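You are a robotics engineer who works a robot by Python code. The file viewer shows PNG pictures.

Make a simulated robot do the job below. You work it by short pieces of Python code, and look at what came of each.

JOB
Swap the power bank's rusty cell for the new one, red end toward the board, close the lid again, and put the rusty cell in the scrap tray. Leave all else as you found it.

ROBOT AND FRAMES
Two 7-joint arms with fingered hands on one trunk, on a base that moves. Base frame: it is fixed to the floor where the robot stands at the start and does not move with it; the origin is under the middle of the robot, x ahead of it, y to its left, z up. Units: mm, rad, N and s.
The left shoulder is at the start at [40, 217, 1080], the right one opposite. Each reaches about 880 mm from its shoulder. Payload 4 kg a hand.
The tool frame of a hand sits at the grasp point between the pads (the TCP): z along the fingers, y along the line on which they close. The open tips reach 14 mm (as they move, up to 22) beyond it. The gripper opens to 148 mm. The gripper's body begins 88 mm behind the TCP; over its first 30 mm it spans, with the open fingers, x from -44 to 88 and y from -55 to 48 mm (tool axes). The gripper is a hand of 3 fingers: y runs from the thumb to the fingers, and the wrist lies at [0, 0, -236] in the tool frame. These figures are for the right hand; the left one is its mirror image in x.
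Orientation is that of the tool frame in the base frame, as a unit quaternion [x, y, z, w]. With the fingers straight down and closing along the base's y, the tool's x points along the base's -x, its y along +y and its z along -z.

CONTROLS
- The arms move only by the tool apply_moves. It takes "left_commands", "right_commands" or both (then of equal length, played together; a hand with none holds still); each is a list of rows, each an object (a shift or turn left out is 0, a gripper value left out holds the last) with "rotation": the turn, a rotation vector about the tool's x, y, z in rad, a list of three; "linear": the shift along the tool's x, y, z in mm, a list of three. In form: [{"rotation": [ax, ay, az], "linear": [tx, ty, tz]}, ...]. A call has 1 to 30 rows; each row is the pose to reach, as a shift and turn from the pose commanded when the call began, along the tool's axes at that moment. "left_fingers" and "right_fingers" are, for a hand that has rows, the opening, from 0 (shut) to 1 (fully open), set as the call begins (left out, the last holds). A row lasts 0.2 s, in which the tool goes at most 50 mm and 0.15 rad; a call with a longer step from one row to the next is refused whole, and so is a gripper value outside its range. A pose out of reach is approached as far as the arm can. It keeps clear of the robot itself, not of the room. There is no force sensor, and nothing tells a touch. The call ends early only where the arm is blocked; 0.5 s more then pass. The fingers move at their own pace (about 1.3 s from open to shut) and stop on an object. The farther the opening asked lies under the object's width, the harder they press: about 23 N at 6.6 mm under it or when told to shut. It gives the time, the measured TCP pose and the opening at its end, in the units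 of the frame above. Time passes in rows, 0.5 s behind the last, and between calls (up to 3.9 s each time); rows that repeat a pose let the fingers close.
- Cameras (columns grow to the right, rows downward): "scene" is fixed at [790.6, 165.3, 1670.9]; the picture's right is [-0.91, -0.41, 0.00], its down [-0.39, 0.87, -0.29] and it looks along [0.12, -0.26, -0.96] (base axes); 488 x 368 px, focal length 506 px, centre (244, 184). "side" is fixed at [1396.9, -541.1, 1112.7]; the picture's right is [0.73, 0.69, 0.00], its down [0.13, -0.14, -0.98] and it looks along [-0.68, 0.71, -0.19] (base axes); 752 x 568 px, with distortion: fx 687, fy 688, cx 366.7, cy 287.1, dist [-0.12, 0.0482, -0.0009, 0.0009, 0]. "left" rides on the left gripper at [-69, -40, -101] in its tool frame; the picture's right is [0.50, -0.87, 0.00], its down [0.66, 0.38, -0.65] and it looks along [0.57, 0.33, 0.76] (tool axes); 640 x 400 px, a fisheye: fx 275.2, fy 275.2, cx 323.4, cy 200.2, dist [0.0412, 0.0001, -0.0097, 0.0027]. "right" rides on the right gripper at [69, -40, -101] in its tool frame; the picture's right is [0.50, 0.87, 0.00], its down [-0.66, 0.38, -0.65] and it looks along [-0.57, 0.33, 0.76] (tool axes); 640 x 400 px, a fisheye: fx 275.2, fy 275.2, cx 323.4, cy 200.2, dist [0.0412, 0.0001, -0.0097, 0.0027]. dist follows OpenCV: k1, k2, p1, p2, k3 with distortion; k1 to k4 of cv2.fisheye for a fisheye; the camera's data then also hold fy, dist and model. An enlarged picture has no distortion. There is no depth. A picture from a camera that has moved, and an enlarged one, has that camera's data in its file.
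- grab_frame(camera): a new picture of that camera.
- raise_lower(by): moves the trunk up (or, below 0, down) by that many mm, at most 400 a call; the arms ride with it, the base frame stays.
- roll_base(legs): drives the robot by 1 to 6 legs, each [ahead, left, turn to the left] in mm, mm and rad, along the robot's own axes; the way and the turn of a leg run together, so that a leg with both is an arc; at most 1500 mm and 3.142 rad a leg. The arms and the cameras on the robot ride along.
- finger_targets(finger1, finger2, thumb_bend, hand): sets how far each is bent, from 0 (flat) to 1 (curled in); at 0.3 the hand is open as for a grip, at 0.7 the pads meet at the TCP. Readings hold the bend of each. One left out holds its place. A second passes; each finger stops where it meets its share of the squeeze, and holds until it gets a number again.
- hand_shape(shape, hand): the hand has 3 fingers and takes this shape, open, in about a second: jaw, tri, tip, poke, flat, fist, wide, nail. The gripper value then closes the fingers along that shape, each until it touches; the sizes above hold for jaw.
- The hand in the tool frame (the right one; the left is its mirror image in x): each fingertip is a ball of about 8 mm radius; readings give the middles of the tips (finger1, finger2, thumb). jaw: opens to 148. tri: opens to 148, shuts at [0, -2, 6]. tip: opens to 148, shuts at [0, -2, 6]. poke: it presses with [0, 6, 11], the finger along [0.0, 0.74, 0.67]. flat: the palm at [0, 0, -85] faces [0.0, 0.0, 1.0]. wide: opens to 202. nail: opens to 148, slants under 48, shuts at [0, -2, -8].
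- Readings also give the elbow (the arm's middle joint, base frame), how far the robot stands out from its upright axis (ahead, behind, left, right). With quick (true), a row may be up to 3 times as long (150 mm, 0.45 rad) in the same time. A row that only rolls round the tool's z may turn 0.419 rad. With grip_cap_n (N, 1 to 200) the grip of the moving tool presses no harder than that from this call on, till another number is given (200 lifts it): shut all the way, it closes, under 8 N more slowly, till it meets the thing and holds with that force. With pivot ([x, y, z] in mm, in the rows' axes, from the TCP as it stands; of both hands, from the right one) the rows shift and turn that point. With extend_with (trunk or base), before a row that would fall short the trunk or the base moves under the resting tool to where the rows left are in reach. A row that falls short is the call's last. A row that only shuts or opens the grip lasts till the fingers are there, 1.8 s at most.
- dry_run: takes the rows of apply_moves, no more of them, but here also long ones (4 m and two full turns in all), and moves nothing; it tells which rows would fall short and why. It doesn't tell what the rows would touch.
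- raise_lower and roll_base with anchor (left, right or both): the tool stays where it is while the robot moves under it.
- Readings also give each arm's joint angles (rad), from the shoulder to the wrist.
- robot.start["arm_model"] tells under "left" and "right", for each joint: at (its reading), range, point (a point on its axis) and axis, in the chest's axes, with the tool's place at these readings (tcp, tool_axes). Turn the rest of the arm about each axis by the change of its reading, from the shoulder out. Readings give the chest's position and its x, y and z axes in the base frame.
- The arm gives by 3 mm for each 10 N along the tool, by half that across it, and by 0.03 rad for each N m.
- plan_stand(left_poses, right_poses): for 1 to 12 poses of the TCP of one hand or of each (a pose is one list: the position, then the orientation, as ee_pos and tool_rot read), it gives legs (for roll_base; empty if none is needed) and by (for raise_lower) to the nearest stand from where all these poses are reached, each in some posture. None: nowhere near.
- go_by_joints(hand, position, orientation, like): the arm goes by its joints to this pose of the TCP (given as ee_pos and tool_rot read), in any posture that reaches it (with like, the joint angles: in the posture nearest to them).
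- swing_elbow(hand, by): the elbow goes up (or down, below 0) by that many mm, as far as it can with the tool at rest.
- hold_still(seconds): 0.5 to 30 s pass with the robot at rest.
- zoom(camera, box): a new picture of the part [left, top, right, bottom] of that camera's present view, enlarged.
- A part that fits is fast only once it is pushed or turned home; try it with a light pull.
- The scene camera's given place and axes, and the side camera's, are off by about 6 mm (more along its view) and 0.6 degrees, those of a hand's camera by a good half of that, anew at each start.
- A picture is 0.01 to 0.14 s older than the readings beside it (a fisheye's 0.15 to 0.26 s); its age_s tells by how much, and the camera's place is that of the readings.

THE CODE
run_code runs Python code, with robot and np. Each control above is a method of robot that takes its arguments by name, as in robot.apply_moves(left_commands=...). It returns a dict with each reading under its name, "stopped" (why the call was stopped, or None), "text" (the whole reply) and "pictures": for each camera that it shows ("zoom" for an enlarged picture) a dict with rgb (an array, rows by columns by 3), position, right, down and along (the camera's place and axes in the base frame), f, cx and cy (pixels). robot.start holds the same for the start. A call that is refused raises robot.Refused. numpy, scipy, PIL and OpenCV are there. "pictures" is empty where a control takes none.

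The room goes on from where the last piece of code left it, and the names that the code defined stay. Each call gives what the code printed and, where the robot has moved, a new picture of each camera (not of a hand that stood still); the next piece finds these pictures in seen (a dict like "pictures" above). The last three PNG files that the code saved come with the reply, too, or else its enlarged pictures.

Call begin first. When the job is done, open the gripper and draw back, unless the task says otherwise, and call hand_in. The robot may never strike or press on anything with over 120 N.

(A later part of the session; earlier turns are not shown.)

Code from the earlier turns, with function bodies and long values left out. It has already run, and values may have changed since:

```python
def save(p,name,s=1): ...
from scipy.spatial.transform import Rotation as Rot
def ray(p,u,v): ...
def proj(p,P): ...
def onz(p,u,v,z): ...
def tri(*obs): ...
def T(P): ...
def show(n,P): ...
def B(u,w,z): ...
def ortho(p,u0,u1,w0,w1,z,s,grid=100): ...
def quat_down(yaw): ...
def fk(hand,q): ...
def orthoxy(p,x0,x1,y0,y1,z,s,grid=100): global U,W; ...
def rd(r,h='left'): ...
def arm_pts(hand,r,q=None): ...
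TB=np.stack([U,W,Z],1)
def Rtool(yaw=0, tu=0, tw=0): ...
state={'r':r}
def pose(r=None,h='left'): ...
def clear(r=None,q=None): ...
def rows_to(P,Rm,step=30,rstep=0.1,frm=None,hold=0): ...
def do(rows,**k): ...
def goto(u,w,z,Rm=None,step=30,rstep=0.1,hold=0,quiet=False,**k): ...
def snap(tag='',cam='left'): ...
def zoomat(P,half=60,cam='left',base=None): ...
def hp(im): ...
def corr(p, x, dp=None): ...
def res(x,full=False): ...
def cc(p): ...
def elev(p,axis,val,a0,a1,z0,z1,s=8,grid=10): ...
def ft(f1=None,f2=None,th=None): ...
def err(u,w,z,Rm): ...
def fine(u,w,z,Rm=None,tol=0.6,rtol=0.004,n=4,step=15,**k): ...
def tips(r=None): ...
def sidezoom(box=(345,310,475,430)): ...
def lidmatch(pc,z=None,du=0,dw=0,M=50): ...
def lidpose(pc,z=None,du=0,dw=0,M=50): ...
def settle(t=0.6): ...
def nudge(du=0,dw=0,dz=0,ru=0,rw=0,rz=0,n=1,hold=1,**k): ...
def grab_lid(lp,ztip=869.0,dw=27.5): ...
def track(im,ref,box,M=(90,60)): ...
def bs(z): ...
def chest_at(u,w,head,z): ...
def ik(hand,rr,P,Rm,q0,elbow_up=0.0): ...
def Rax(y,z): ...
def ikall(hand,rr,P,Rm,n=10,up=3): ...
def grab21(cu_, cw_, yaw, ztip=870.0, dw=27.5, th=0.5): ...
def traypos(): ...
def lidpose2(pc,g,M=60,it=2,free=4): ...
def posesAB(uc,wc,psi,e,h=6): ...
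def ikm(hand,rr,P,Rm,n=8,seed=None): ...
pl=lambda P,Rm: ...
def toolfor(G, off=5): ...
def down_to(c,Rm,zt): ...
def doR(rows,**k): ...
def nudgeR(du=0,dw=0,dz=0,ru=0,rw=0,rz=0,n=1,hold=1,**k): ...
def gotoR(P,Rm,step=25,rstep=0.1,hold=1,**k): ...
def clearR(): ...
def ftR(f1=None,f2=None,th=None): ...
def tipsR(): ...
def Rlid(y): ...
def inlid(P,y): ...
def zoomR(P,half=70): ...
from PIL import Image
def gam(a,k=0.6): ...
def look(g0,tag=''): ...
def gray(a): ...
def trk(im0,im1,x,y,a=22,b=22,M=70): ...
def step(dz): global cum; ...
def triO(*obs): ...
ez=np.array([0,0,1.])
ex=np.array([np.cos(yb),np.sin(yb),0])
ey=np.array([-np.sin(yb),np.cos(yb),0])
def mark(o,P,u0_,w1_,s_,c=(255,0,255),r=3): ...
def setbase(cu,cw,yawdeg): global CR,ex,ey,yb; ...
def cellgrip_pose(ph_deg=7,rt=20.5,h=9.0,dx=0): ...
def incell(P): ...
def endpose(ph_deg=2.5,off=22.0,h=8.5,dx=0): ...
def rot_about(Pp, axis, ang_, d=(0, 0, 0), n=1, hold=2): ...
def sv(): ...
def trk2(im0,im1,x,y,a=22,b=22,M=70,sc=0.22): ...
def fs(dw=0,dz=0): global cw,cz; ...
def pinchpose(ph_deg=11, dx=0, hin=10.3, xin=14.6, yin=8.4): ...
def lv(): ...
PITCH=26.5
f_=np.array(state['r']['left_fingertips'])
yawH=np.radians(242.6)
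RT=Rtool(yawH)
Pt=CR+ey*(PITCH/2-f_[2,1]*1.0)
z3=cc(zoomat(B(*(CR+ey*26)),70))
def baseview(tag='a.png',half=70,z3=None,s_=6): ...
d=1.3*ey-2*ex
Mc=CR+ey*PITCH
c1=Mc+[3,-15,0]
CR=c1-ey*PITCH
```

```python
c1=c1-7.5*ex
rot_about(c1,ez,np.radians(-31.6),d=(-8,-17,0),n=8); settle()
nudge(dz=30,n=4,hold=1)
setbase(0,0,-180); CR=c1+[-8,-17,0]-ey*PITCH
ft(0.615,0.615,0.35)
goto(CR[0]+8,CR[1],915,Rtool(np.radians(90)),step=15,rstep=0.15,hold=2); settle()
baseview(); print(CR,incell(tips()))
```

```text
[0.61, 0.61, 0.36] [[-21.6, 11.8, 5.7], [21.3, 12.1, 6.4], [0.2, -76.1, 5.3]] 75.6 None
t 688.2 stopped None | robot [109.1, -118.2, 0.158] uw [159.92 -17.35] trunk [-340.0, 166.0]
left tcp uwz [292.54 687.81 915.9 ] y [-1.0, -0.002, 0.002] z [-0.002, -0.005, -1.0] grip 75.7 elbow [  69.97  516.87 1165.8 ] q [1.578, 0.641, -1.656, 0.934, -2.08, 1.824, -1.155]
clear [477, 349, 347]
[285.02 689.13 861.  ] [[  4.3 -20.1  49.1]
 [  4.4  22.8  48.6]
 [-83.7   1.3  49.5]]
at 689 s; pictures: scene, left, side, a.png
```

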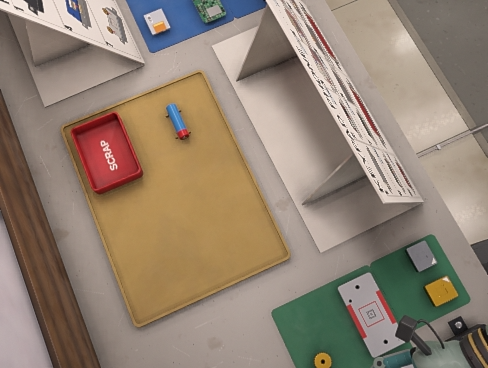

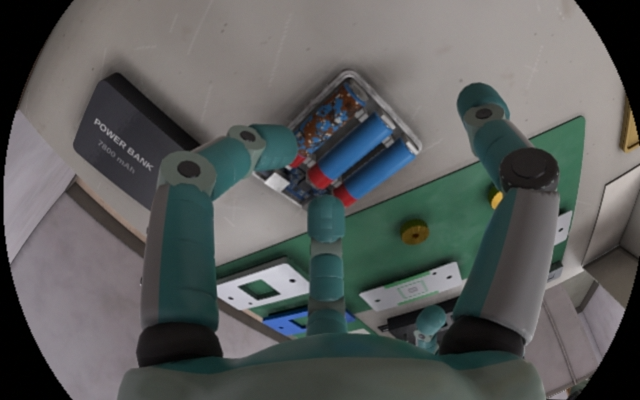

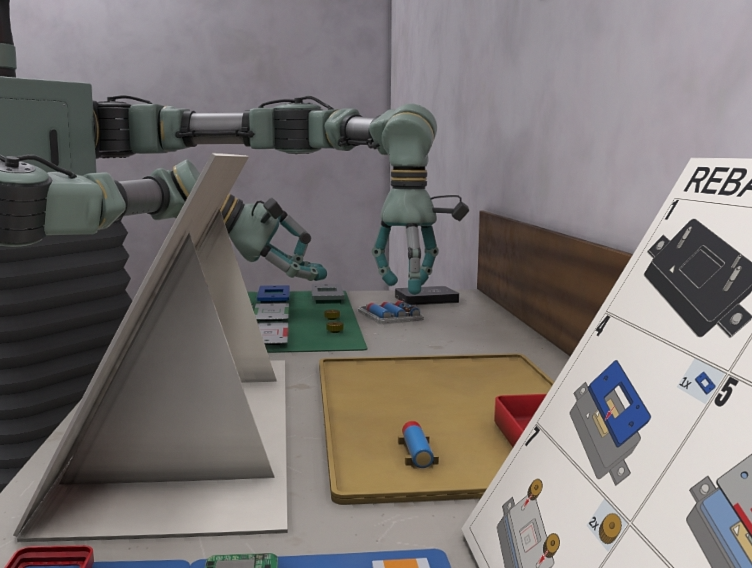

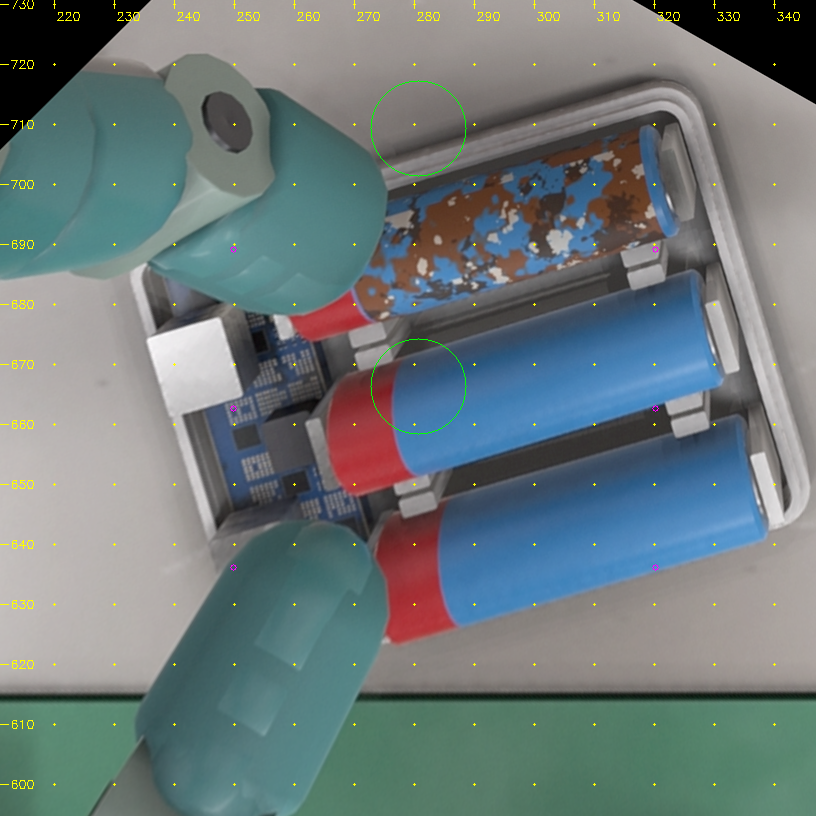

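```python
setbase(290.7,689.7,-163.8); PITCH=26.4
ftR(0.615,0.615)
pit=np.radians(40)
zR=-ey*np.cos(pit)-ez*np.sin(pit); yR=ey*np.sin(pit)-ez*np.cos(pit)
RR=TB@np.stack([np.cross(yR,zR),yR,zR],1)
tipmid=CR+ey*1.5*PITCH+ez*13
PR=tipmid-12*yR-6*zR
PL,RC,sg=pinchpose(ph_deg=9); print(PR,PL,sg)
print(robot.dry_run(right_commands=rows_to(B(*(PR+[0,0,0])),RR,frm=pose(h='right')))['text'][:200])
print(robot.dry_run(left_commands=rows_to(B(*PL),RC))['text'][:200])
goto(*(PL+[0,0,36]),RC,step=15,rstep=0.1,hold=1)
gotoR(B(*(PR+ey*25+[0,0,30])),RR,step=20,hold=1)
gotoR(B(*(PR+[0,0,12])),RR,step=10,hold=2); settle()
baseview(); print(incell(tips())); print(incell(tipsR()))
BX=(335,255,455,345)
zs=sidezoom(BX); Image.fromarray(gam(zs['rgb'],0.8)).save('b.png')
```

```text
R [0.61, 0.61, 1.0] [[22.1, 13.3, 6.0], [-22.6, 12.3, 6.5], [-0.1, 28.8, -37.9]] None
[300.88 654.67 887.05] [298.16 694.12 874.94] 1.0
every row is in reach
right fingertips at the last pose, as now bent (base frame): [[675.0, 282.0, 872.0], [636.0, 301.0, 873.0], [637.0, 252.0, 888.0]]
every row is in reach
left fingertips at the last pose, as now bent (base frame): [[679.0, 350.0, 866.0], [661.0, 313.0, 872.0], [750.0, 294.0, 869.0]]
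t 691.8 stopped None | robot [109.1, -118.2, 0.158] uw [159.92 -17.35] trunk [-340.0, 166.0]
left tcp uwz [299.38 693.51 910.5 ] y [-0.961, -0.278, -0.003] z [0.045, -0.144, -0.989] grip 75.7 elbow [ 116.    508.06 1156.4 ] q [1.55, 0.511, -1.648, 0.548, -1.997, 1.936, -1.19]
clear [429, 373, 371]
t 693.6 stopped None | robot [109.1, -118.2, 0.158] uw [159.92 -17.35] trunk [-340.0, 166.0]
right tcp uwz [307.73 628.87 916.1 ] y [0.179, -0.617, -0.766] z [-0.216, 0.735, -0.643] grip 36.9 elbow [ 480.92  215.7  1112.7 ] q [1.433, -0.258, -1.717, 1.014, 1.272, -0.702, -2.405]
clearR [216, 155, 193]
t 695.7 stopped None | robot [109.1, -118.2, 0.158] uw [159.92 -17.35] trunk [-340.0, 166.0]
right tcp uwz [299.7  656.64 899.2 ] y [0.181, -0.616, -0.767] z [-0.215, 0.736, -0.642] grip 36.9 elbow [ 435.65  224.25 1097.9 ] q [1.375, -0.375, -1.693, 0.745, 1.408, -0.642, -2.672]
clearR [218, 166, 206]
[[  3.3 -22.9  40.9]
 [  3.7  19.6  46.7]
 [-84.5  -1.3  44.8]]
[[-21.5  38.1  24.1]
 [ 23.2  37.1  24.6]
 [  0.5  82.3  41.1]]
at 696 s; pictures: scene, right, left, side, a.png, b.png
```

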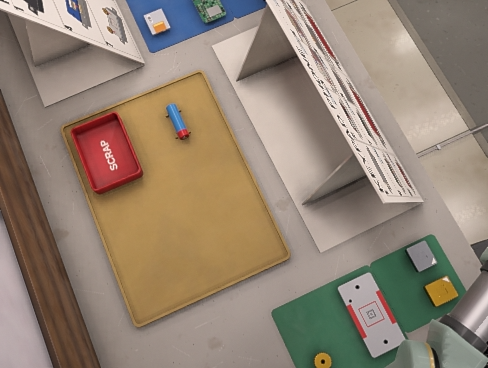

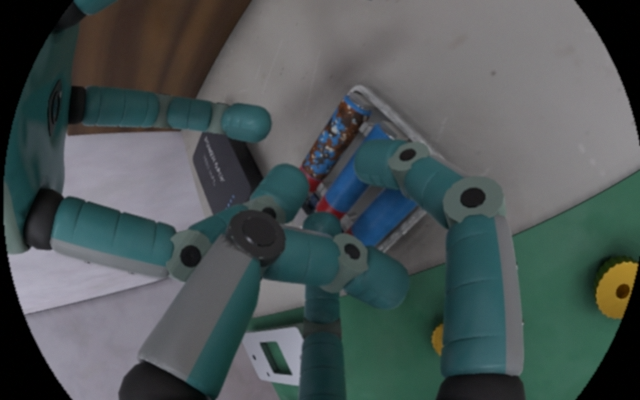

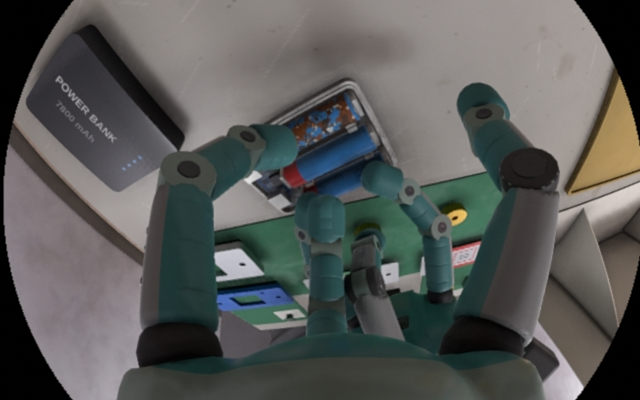

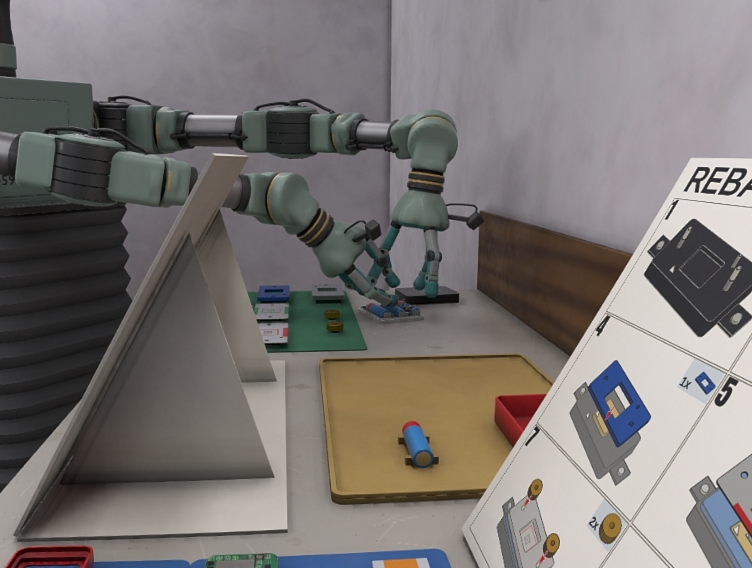

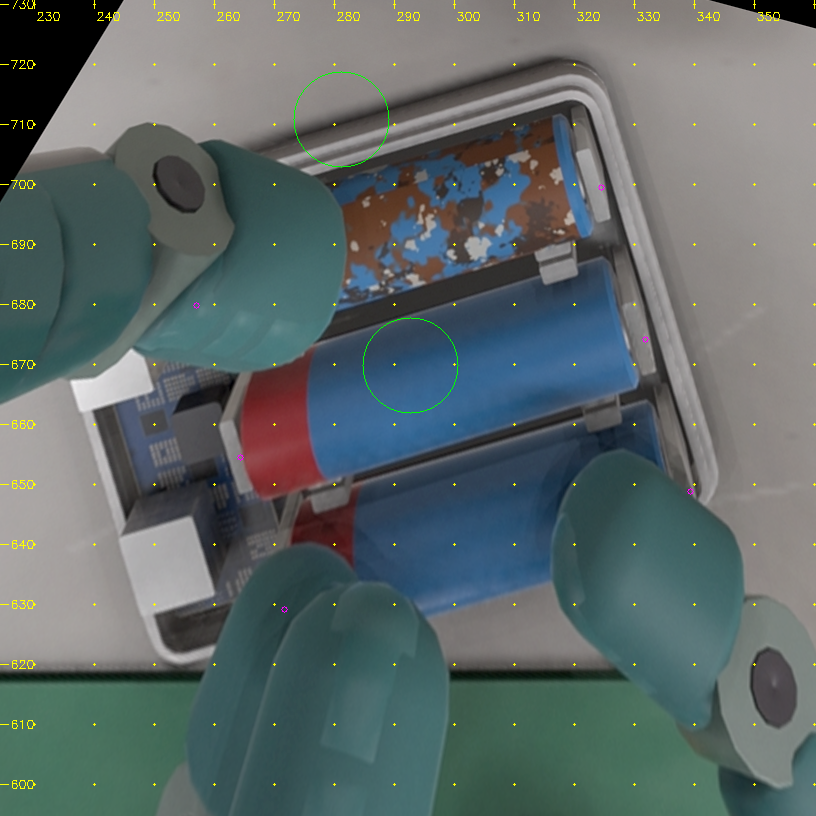

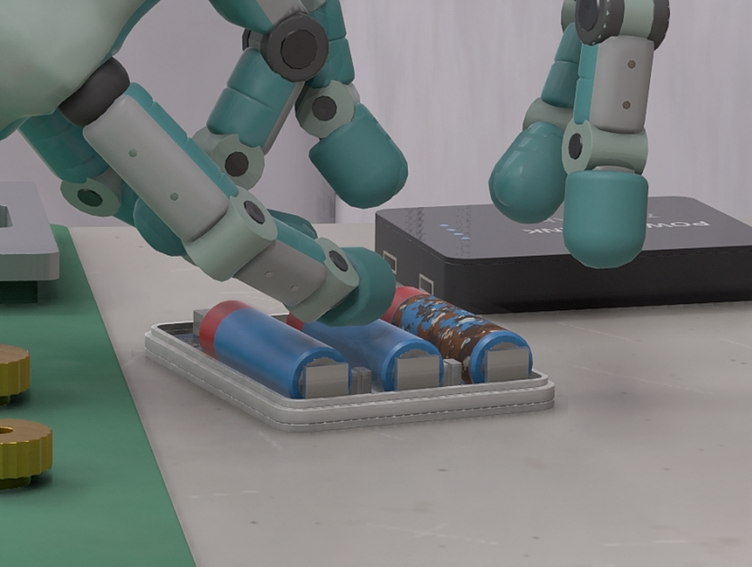

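```python
z0=zs['rgb']
PT=dict(j=(338,260,16,16),j2=(254,212,16,16),tipR=(372,285,28,35),base=(535,395,22,22),baseN=(290,412,25,20))
def sv2(sc=0.27):
    zs=sidezoom(BX); print({k:trk2(z0,zs['rgb'],*v,sc=sc)[:2] for k,v in PT.items()}); return zs
d=2*ey
nudgeR(d[0],d[1],-8,n=2,hold=2); sv2()
for i in range(3):
    nudgeR(dz=-2.5,n=1,hold=2); zs=sv2(); print(incell(tipsR())[:2].tolist())
Image.fromarray(gam(zs['rgb'],0.8)).save('b.png')
baseview()
```

```text
{'j': (-0.76, -8.03), 'j2': (-0.86, -8.18), 'tipR': (-0.86, -8.04), 'base': (0.0, -0.0), 'baseN': (-0.03, -0.02)}
{'j': (-0.77, -10.0), 'j2': (-0.83, -10.64), 'tipR': (-0.74, -10.3), 'base': (0.03, -0.01), 'baseN': (-0.04, -0.03)}
[[-21.5, 39.4, 15.5], [20.3, 40.0, 14.8]]
{'j': (-0.88, -10.26), 'j2': (-1.19, -10.92), 'tipR': (-0.83, -10.38), 'base': (-0.13, -0.01), 'baseN': (-0.31, -0.06)}
[[-21.9, 39.4, 15.6], [21.7, 41.1, 14.6]]
{'j': (-1.13, -10.5), 'j2': (-1.28, -11.26), 'tipR': (-1.13, -10.79), 'base': (-0.38, -0.06), 'baseN': (-0.78, -0.08)}
[[-21.6, 39.7, 13.8], [20.5, 37.6, 13.2]]
at 701 s; pictures: scene, right, side, b.png, a.png
```

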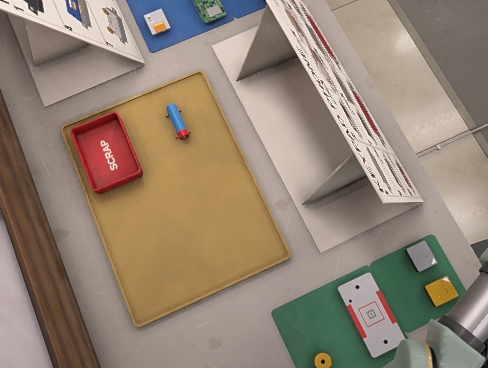

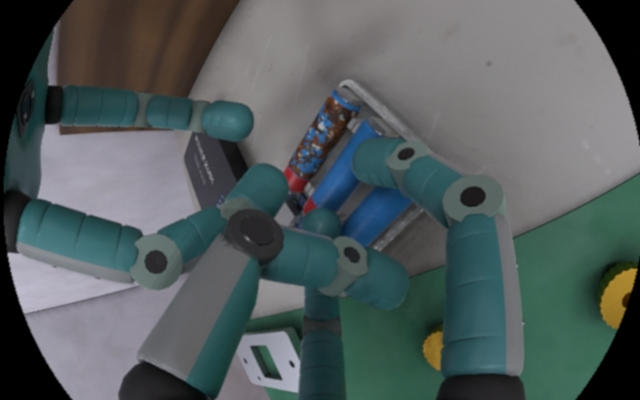

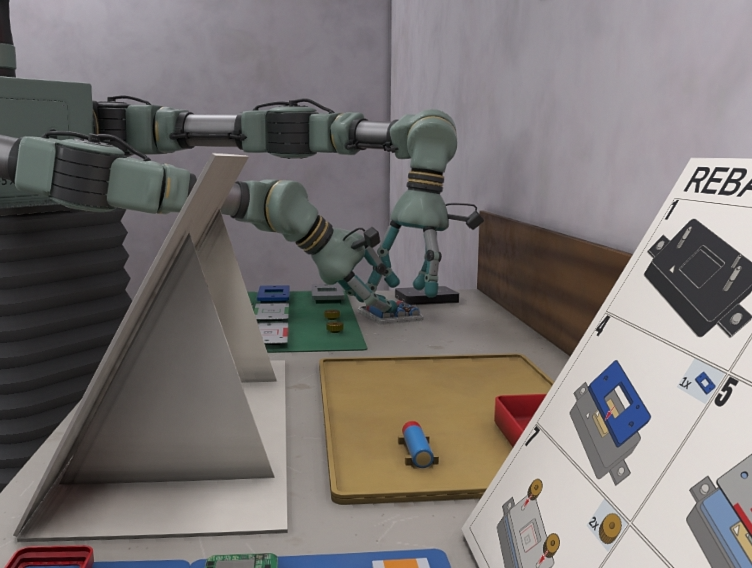

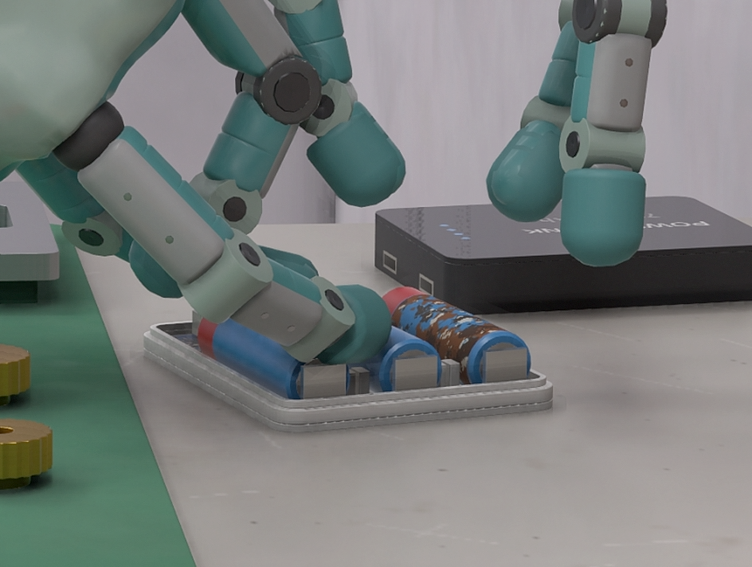

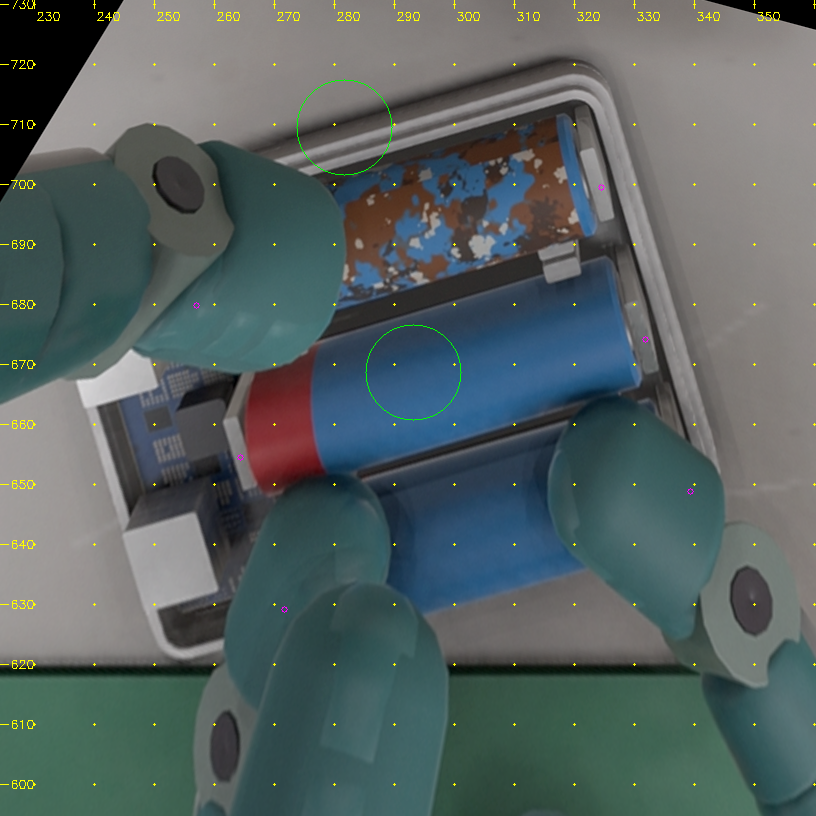

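```python
setbase(290.1,689.8,-163.8)
ft(0.63,0.648,0.35); settle(0.5); print(state['r']['left_fingertips'])
xin=state['r']['left_fingertips'][1][0]
PL,RC,sg=pinchpose(ph_deg=9,xin=xin,yin=xin*0.577)
goto(*(PL+[0,0,12]),RC,step=10,rstep=0.1,hold=2,quiet=True); settle(); print(incell(tips()))
e,a=err(*(PL+[0,0,12]),RC); print(e)
nudge(-e[0],-e[1],-e[2]-7,n=2,hold=2); settle(); print(incell(tips()))
zs=sv2(); Image.fromarray(gam(zs['rgb'],0.8)).save('b.png'); baseview()
```

```text
[0.63, 0.64, 0.36] [[-17.6, 11.0, 6.7], [17.4, 9.6, 6.3], [0.2, -76.1, 5.3]] 73.1 None
[[-17.6, 11.0, 6.7], [17.4, 9.6, 6.3], [0.2, -76.1, 5.3]]
[[  0.4 -22.2  16.7]
 [ -0.4  11.2  22.7]
 [-86.6  -4.6  21.4]]
[0.14 0.99 0.6 ]
[[  1.4 -21.7   8.7]
 [  0.6  11.6  14.7]
 [-85.6  -4.2  13.4]]
{'j': (-1.16, -10.57), 'j2': (-1.35, -11.16), 'tipR': (-1.1, -10.59), 'base': (-0.44, -0.09), 'baseN': (-0.82, -0.08)}
at 706 s; pictures: scene, left, side, b.png, a.png
```

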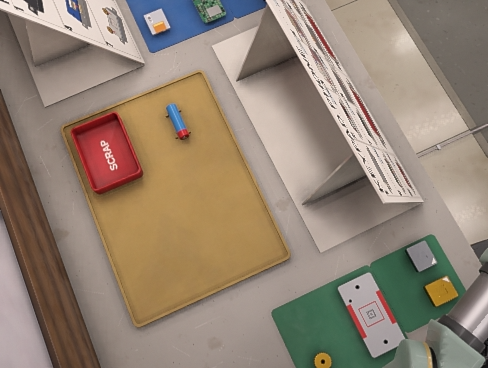

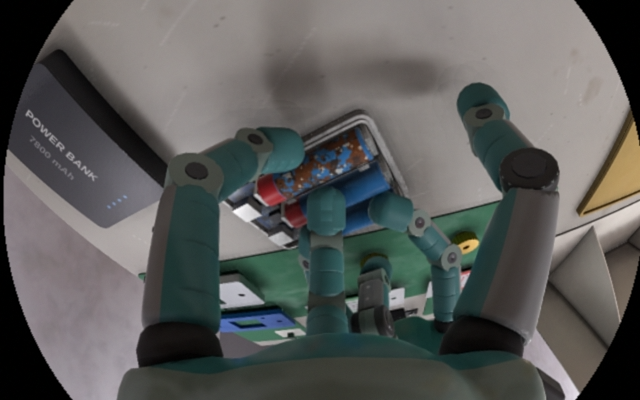

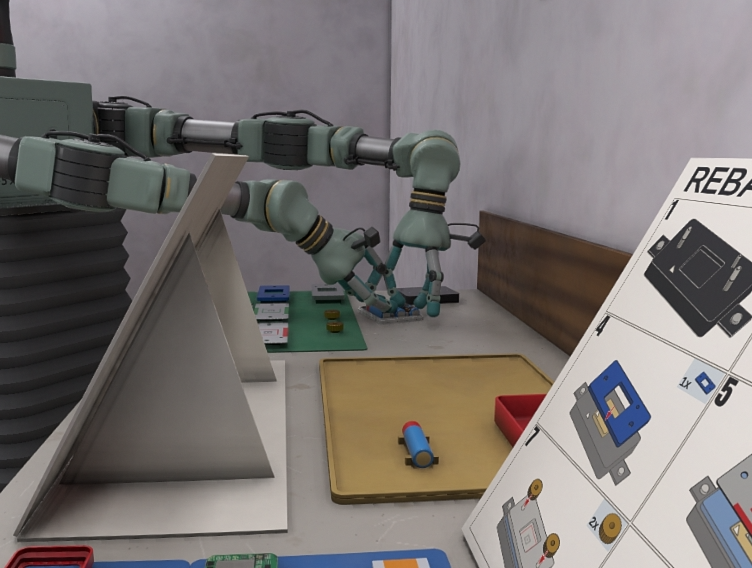

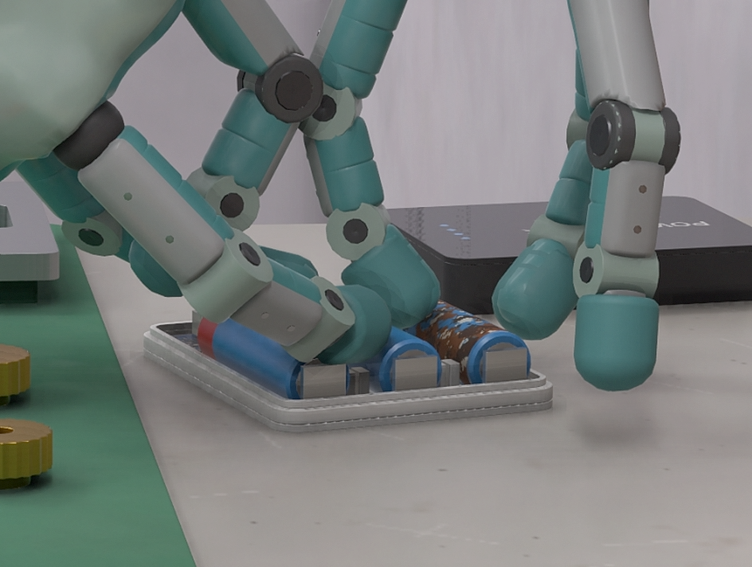

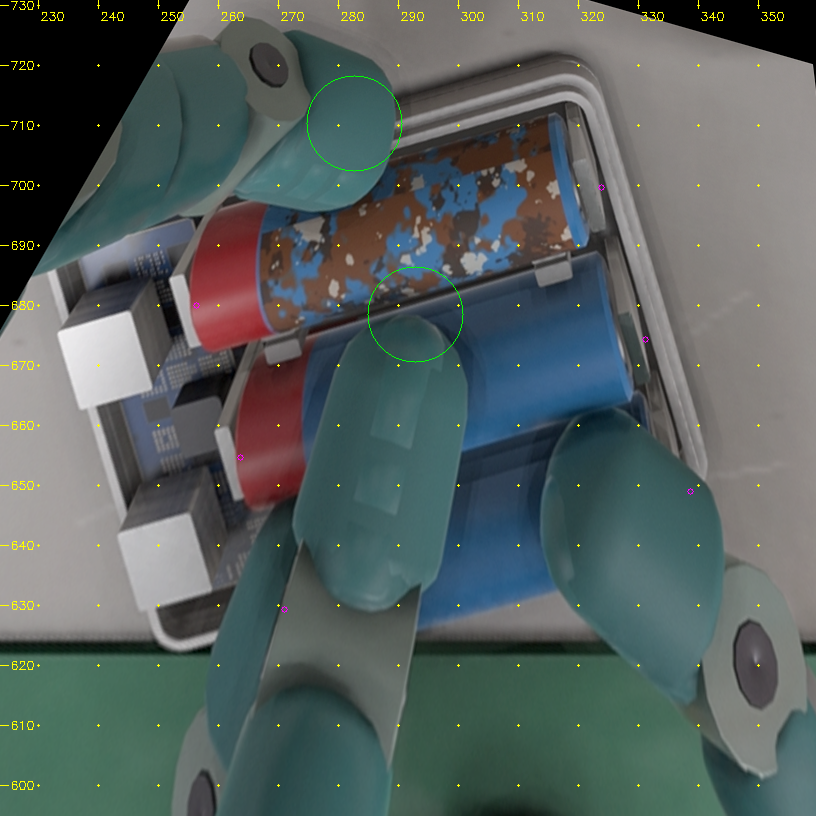

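```python
d=1.5*ey
zfree=zs['rgb']
nudge(d[0],d[1],-5.5,n=2,hold=2); settle(); print(incell(tips()))
z0=zfree
PT=dict(hand=(640,135,45,40),inner=(356,230,16,16),cell=(500,345,26,14),base=(535,398,20,18),Rj=(335,298,16,16))
ims=[]
def sv3():
    zs=sidezoom(BX); print({k:trk2(z0,zs['rgb'],*v,sc=0.27,M=50)[:2] for k,v in PT.items()},state['r']['left_fingertips'][:2]); ims.append(gam(zs['rgb'],0.8)[180:440,280:680])
sv3()
ft(0.72,0.72); settle(0.8); print(incell(tips())); sv3()
cum=-5.5
for i in range(2):
    nudge(dz=2,n=1,hold=1); cum+=2; print(cum); sv3()
Image.fromarray(np.vstack([np.hstack(ims[:2]),np.hstack(ims[2:4])])).save('b.png'); Image.fromarray(lv()).save('a.png')
```

```text
[[  2.  -20.1   5.1]
 [  0.7  13.4  12.6]
 [-85.   -2.6   9.8]]
{'hand': (-0.78, -4.51), 'inner': (-1.68, -3.62), 'cell': (-0.14, -0.07), 'base': (-0.1, -0.01), 'Rj': (-0.12, -0.04)} [[-17.6, 11.0, 6.7], [16.7, 9.5, 4.5]]
[0.68, 0.65, 0.36] [[-11.0, 5.2, 7.3], [13.7, 5.6, 9.0], [0.2, -76.1, 5.3]] 65.8 None
[[ -2.9 -13.4   6.6]
 [ -2.4  11.2   8.9]
 [-84.1  -2.6  10.6]]
{'hand': (-1.91, -2.47), 'inner': (3.12, -4.17), 'cell': (-0.26, -0.22), 'base': (0.09, -0.06), 'Rj': (-0.19, 0.03)} [[-11.0, 5.2, 7.3], [13.7, 5.6, 9.0]]
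-3.5
{'hand': (-1.93, -2.18), 'inner': (3.21, -3.84), 'cell': (-0.26, -0.21), 'base': (0.09, -0.06), 'Rj': (-0.13, -0.1)} [[-11.0, 5.2, 7.3], [13.7, 5.6, 9.0]]
-1.5
{'hand': (-1.68, -1.43), 'inner': (3.52, -3.17), 'cell': (-0.24, -0.2), 'base': (0.1, -0.06), 'Rj': (-0.08, -0.07)} [[-9.6, 4.3, 6.1], [13.7, 5.6, 9.0]]
at 712 s; pictures: scene, left, side, b.png, a.png
```

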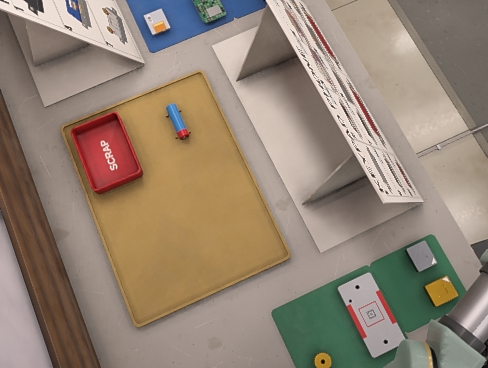

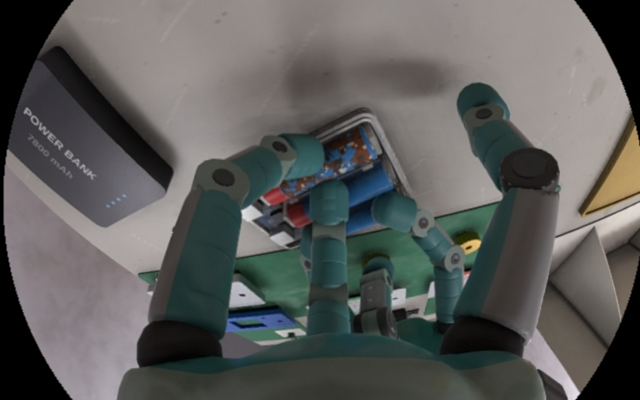

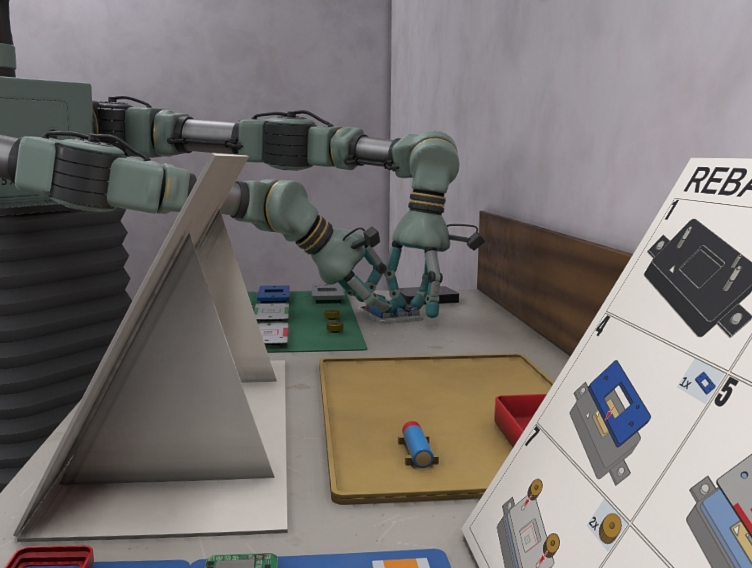

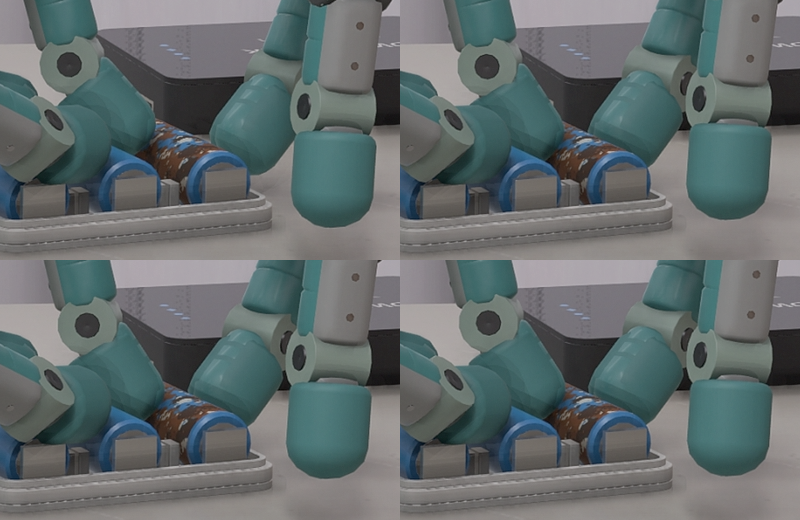

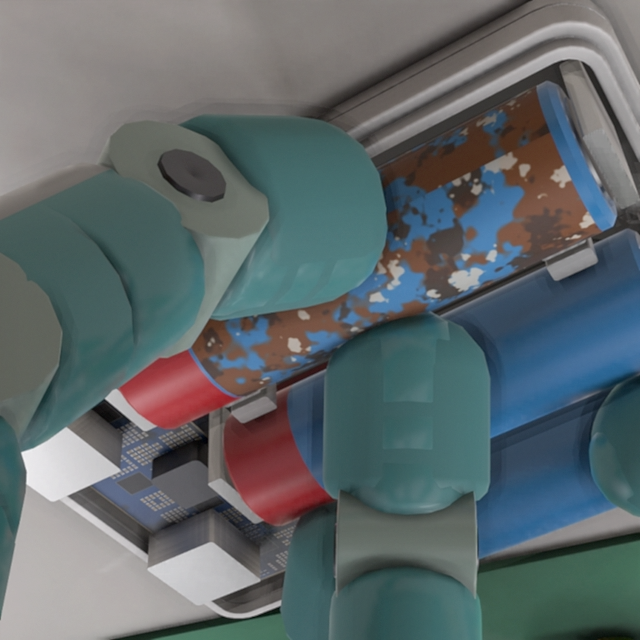

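```python
ims=[]
for i in range(4):
    nudge(dz=1.25,n=1,hold=1); cum+=1.25; print(cum); sv3()
Image.fromarray(np.vstack([np.hstack(ims[:2]),np.hstack(ims[2:4])])).save('b.png'); Image.fromarray(lv()).save('a.png')
```

```text
-0.25
{'hand': (-1.41, -0.76), 'inner': (3.97, -2.65), 'cell': (-0.03, -0.1), 'base': (0.11, -0.06), 'Rj': (-0.07, -0.07)} [[-9.6, 4.3, 6.1], [13.7, 5.6, 9.0]]
1.0
{'hand': (-1.39, 1.24), 'inner': (6.27, -1.39), 'cell': (-0.29, -0.16), 'base': (-0.33, -0.2), 'Rj': (-0.22, -0.01)} [[-8.4, 3.8, 6.5], [12.2, 5.0, 10.4]]
2.25
{'hand': (-0.98, 2.31), 'inner': (7.04, -0.38), 'cell': (-0.3, -0.23), 'base': (-0.27, -0.24), 'Rj': (-0.3, -0.09)} [[-7.6, 3.9, 4.9], [12.5, 4.0, 10.5]]
3.5
{'hand': (-1.91, 4.33), 'inner': (10.9, 0.77), 'cell': (-0.21, -0.26), 'base': (-0.19, -0.25), 'Rj': (-0.28, -0.08)} [[-2.2, 1.6, 2.1], [9.8, 0.6, 11.5]]
at 714 s; pictures: scene, left, side, b.png, a.png
```

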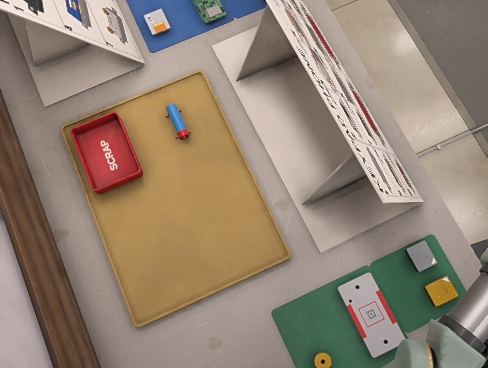

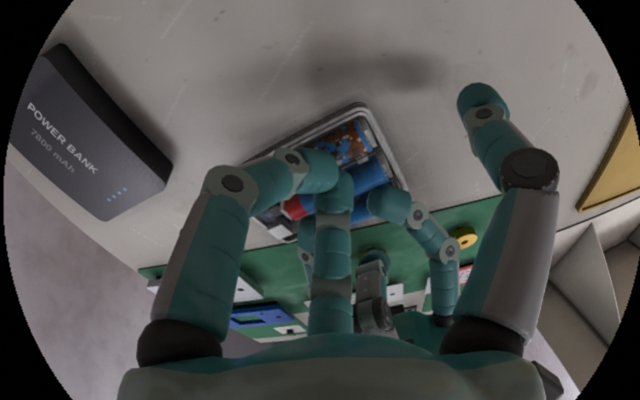

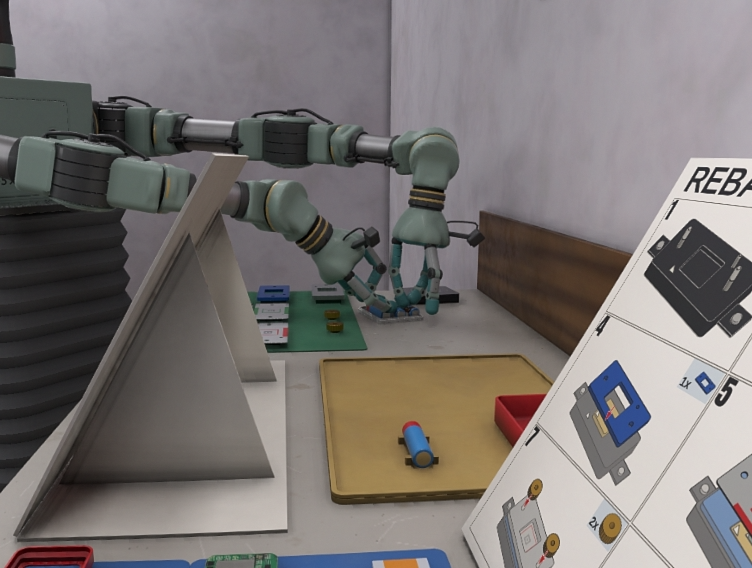

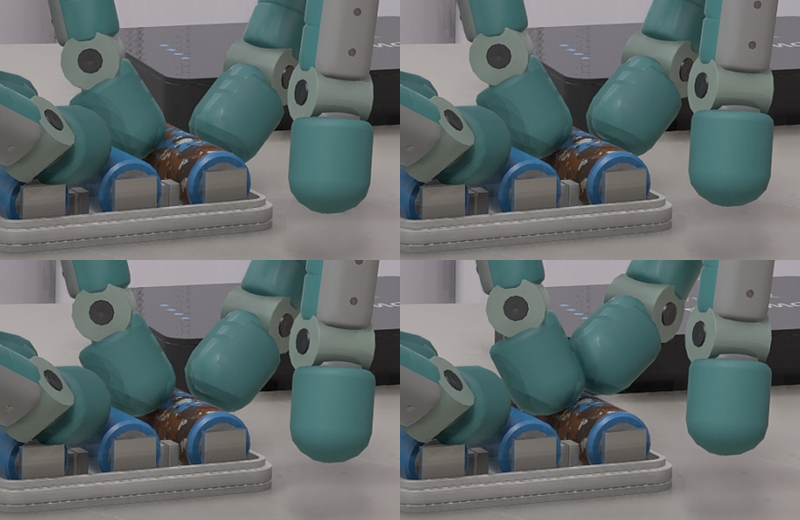

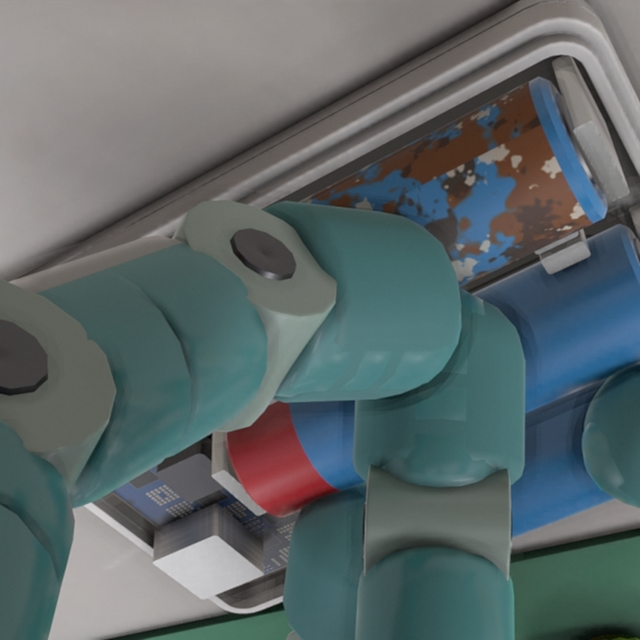

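```python
ft(0.63,0.65); nudge(dz=22,n=3,hold=1)
ft(0.648,0.648,0.59); settle(0.5); f_=np.array(state['r']['left_fingertips']); print(f_)
def tpose(ph_deg=3,hin=10.0,dx=0,yf=9.0):
    ph=np.radians(ph_deg); zL=ey*np.sin(ph)-ez*np.cos(ph); yL=ey*np.cos(ph)+ez*np.sin(ph)
    return CR+ey*PITCH/2+ez*hin+ex*dx-yf*yL-6*zL, TB@np.stack([np.cross(yL,zL),yL,zL],1)
PL,RC=tpose(yf=f_[:2,1].mean())
# turn away from the right hand, then come back over the groove
P0,R0=pose()
goto(*(PL-ey*14+ex*25+[0,0,45]),TB@Rot.from_rotvec([0,0,np.radians(106)]).as_matrix()@TB.T@Rtool(0),step=15,hold=1)
zs=sidezoom((315,195,475,345)); Image.fromarray(gam(zs['rgb'],0.8)).save('b.png')
```

```text
[0.63, 0.65, 0.36] [[-17.7, 9.8, 6.2], [14.8, 8.0, 7.7], [0.2, -76.1, 5.3]] 72.8 None
[0.64, 0.64, 0.59] [[-16.0, 10.1, 5.8], [17.0, 10.2, 7.1], [0.0, -28.2, 6.6]] 27.1 None
[[-16.   10.1   5.8]
 [ 17.   10.2   7.1]
 [  0.6 -28.7   6.5]]
t 719.5 stopped None | robot [109.1, -118.2, 0.158] uw [159.92 -17.35] trunk [-340.0, 166.0]
left tcp uwz [263.52 693.55 921.2 ] y [-0.962, -0.275, -0.002] z [0.002, -0.001, -1.0] grip 26.5 elbow [  45.16  517.92 1169.1 ] q [1.587, 0.716, -1.655, 1.0, -2.089, 1.831, -0.89]
clear [505, 374, 372]
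at 719 s; pictures: scene, left, side, b.png
```

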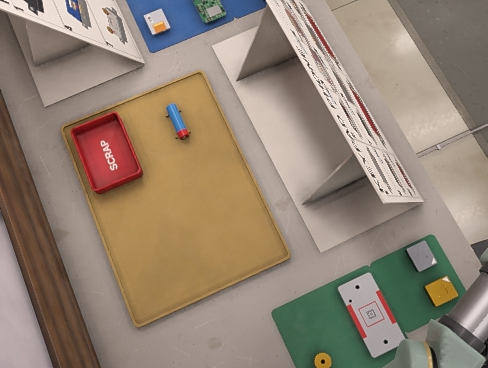

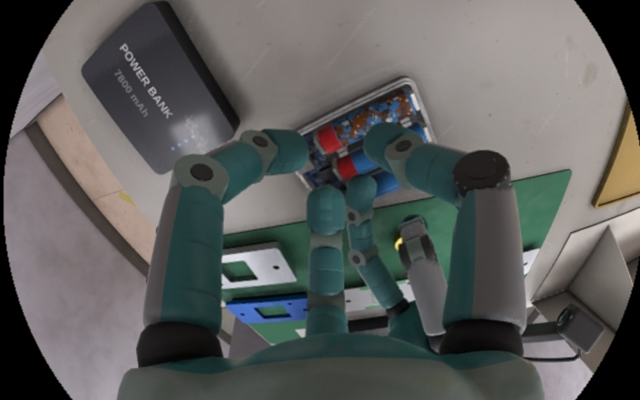

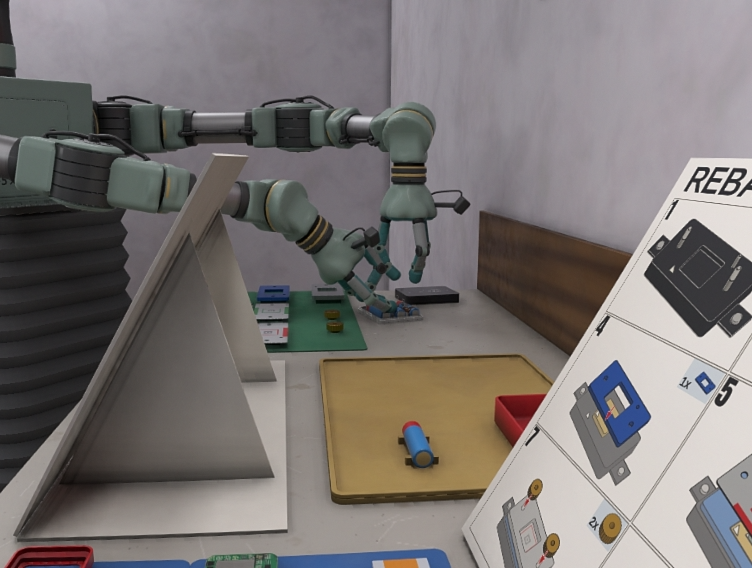

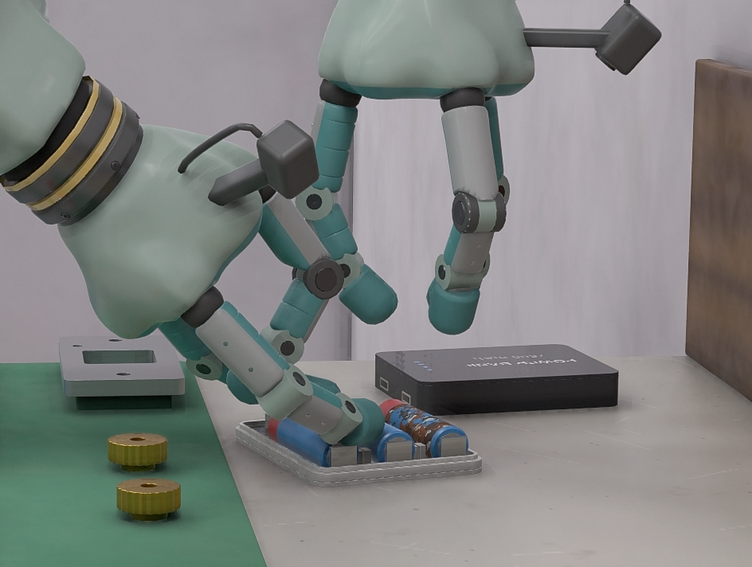

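```python
Pm=PL-ey*16+ex*10+[0,0,80]
goto(*Pm,Rtool(np.radians(106)),step=20,hold=0,quiet=True)
goto(*Pm,Rtool(np.radians(196)),step=20,rstep=0.15,hold=1,quiet=True)
goto(*(PL-ey*5+[0,0,30]),RC,step=12,hold=1,quiet=True)
goto(*(PL+[0,0,12]),RC,step=10,hold=2); settle()
print(incell(tips()),err(*(PL+[0,0,12]),RC))
zs=sidezoom(BX); Image.fromarray(gam(zs['rgb'],0.8)).save('b.png'); baseview()
```

```text
t 726.9 stopped None | robot [109.0, -118.2, 0.158] uw [159.84 -17.42] trunk [-340.0, 166.0]
left tcp uwz [292.06 688.06 889.9 ] y [0.278, -0.959, 0.051] z [0.013, -0.05, -0.999] grip 26.5 elbow [  76.95  512.21 1133.8 ] q [1.431, 0.616, -1.414, 0.853, -2.264, 1.906, 0.595]
clear [468, 357, 356]
[[ 14.4  12.7  23.5]
 [-18.6  12.9  22.2]
 [ -2.3 -26.   20.8]] (array([1.48, 0.88, 1.34]), array([ 0.,  0., -0.]))
at 728 s; pictures: scene, left, side, b.png, a.png
```

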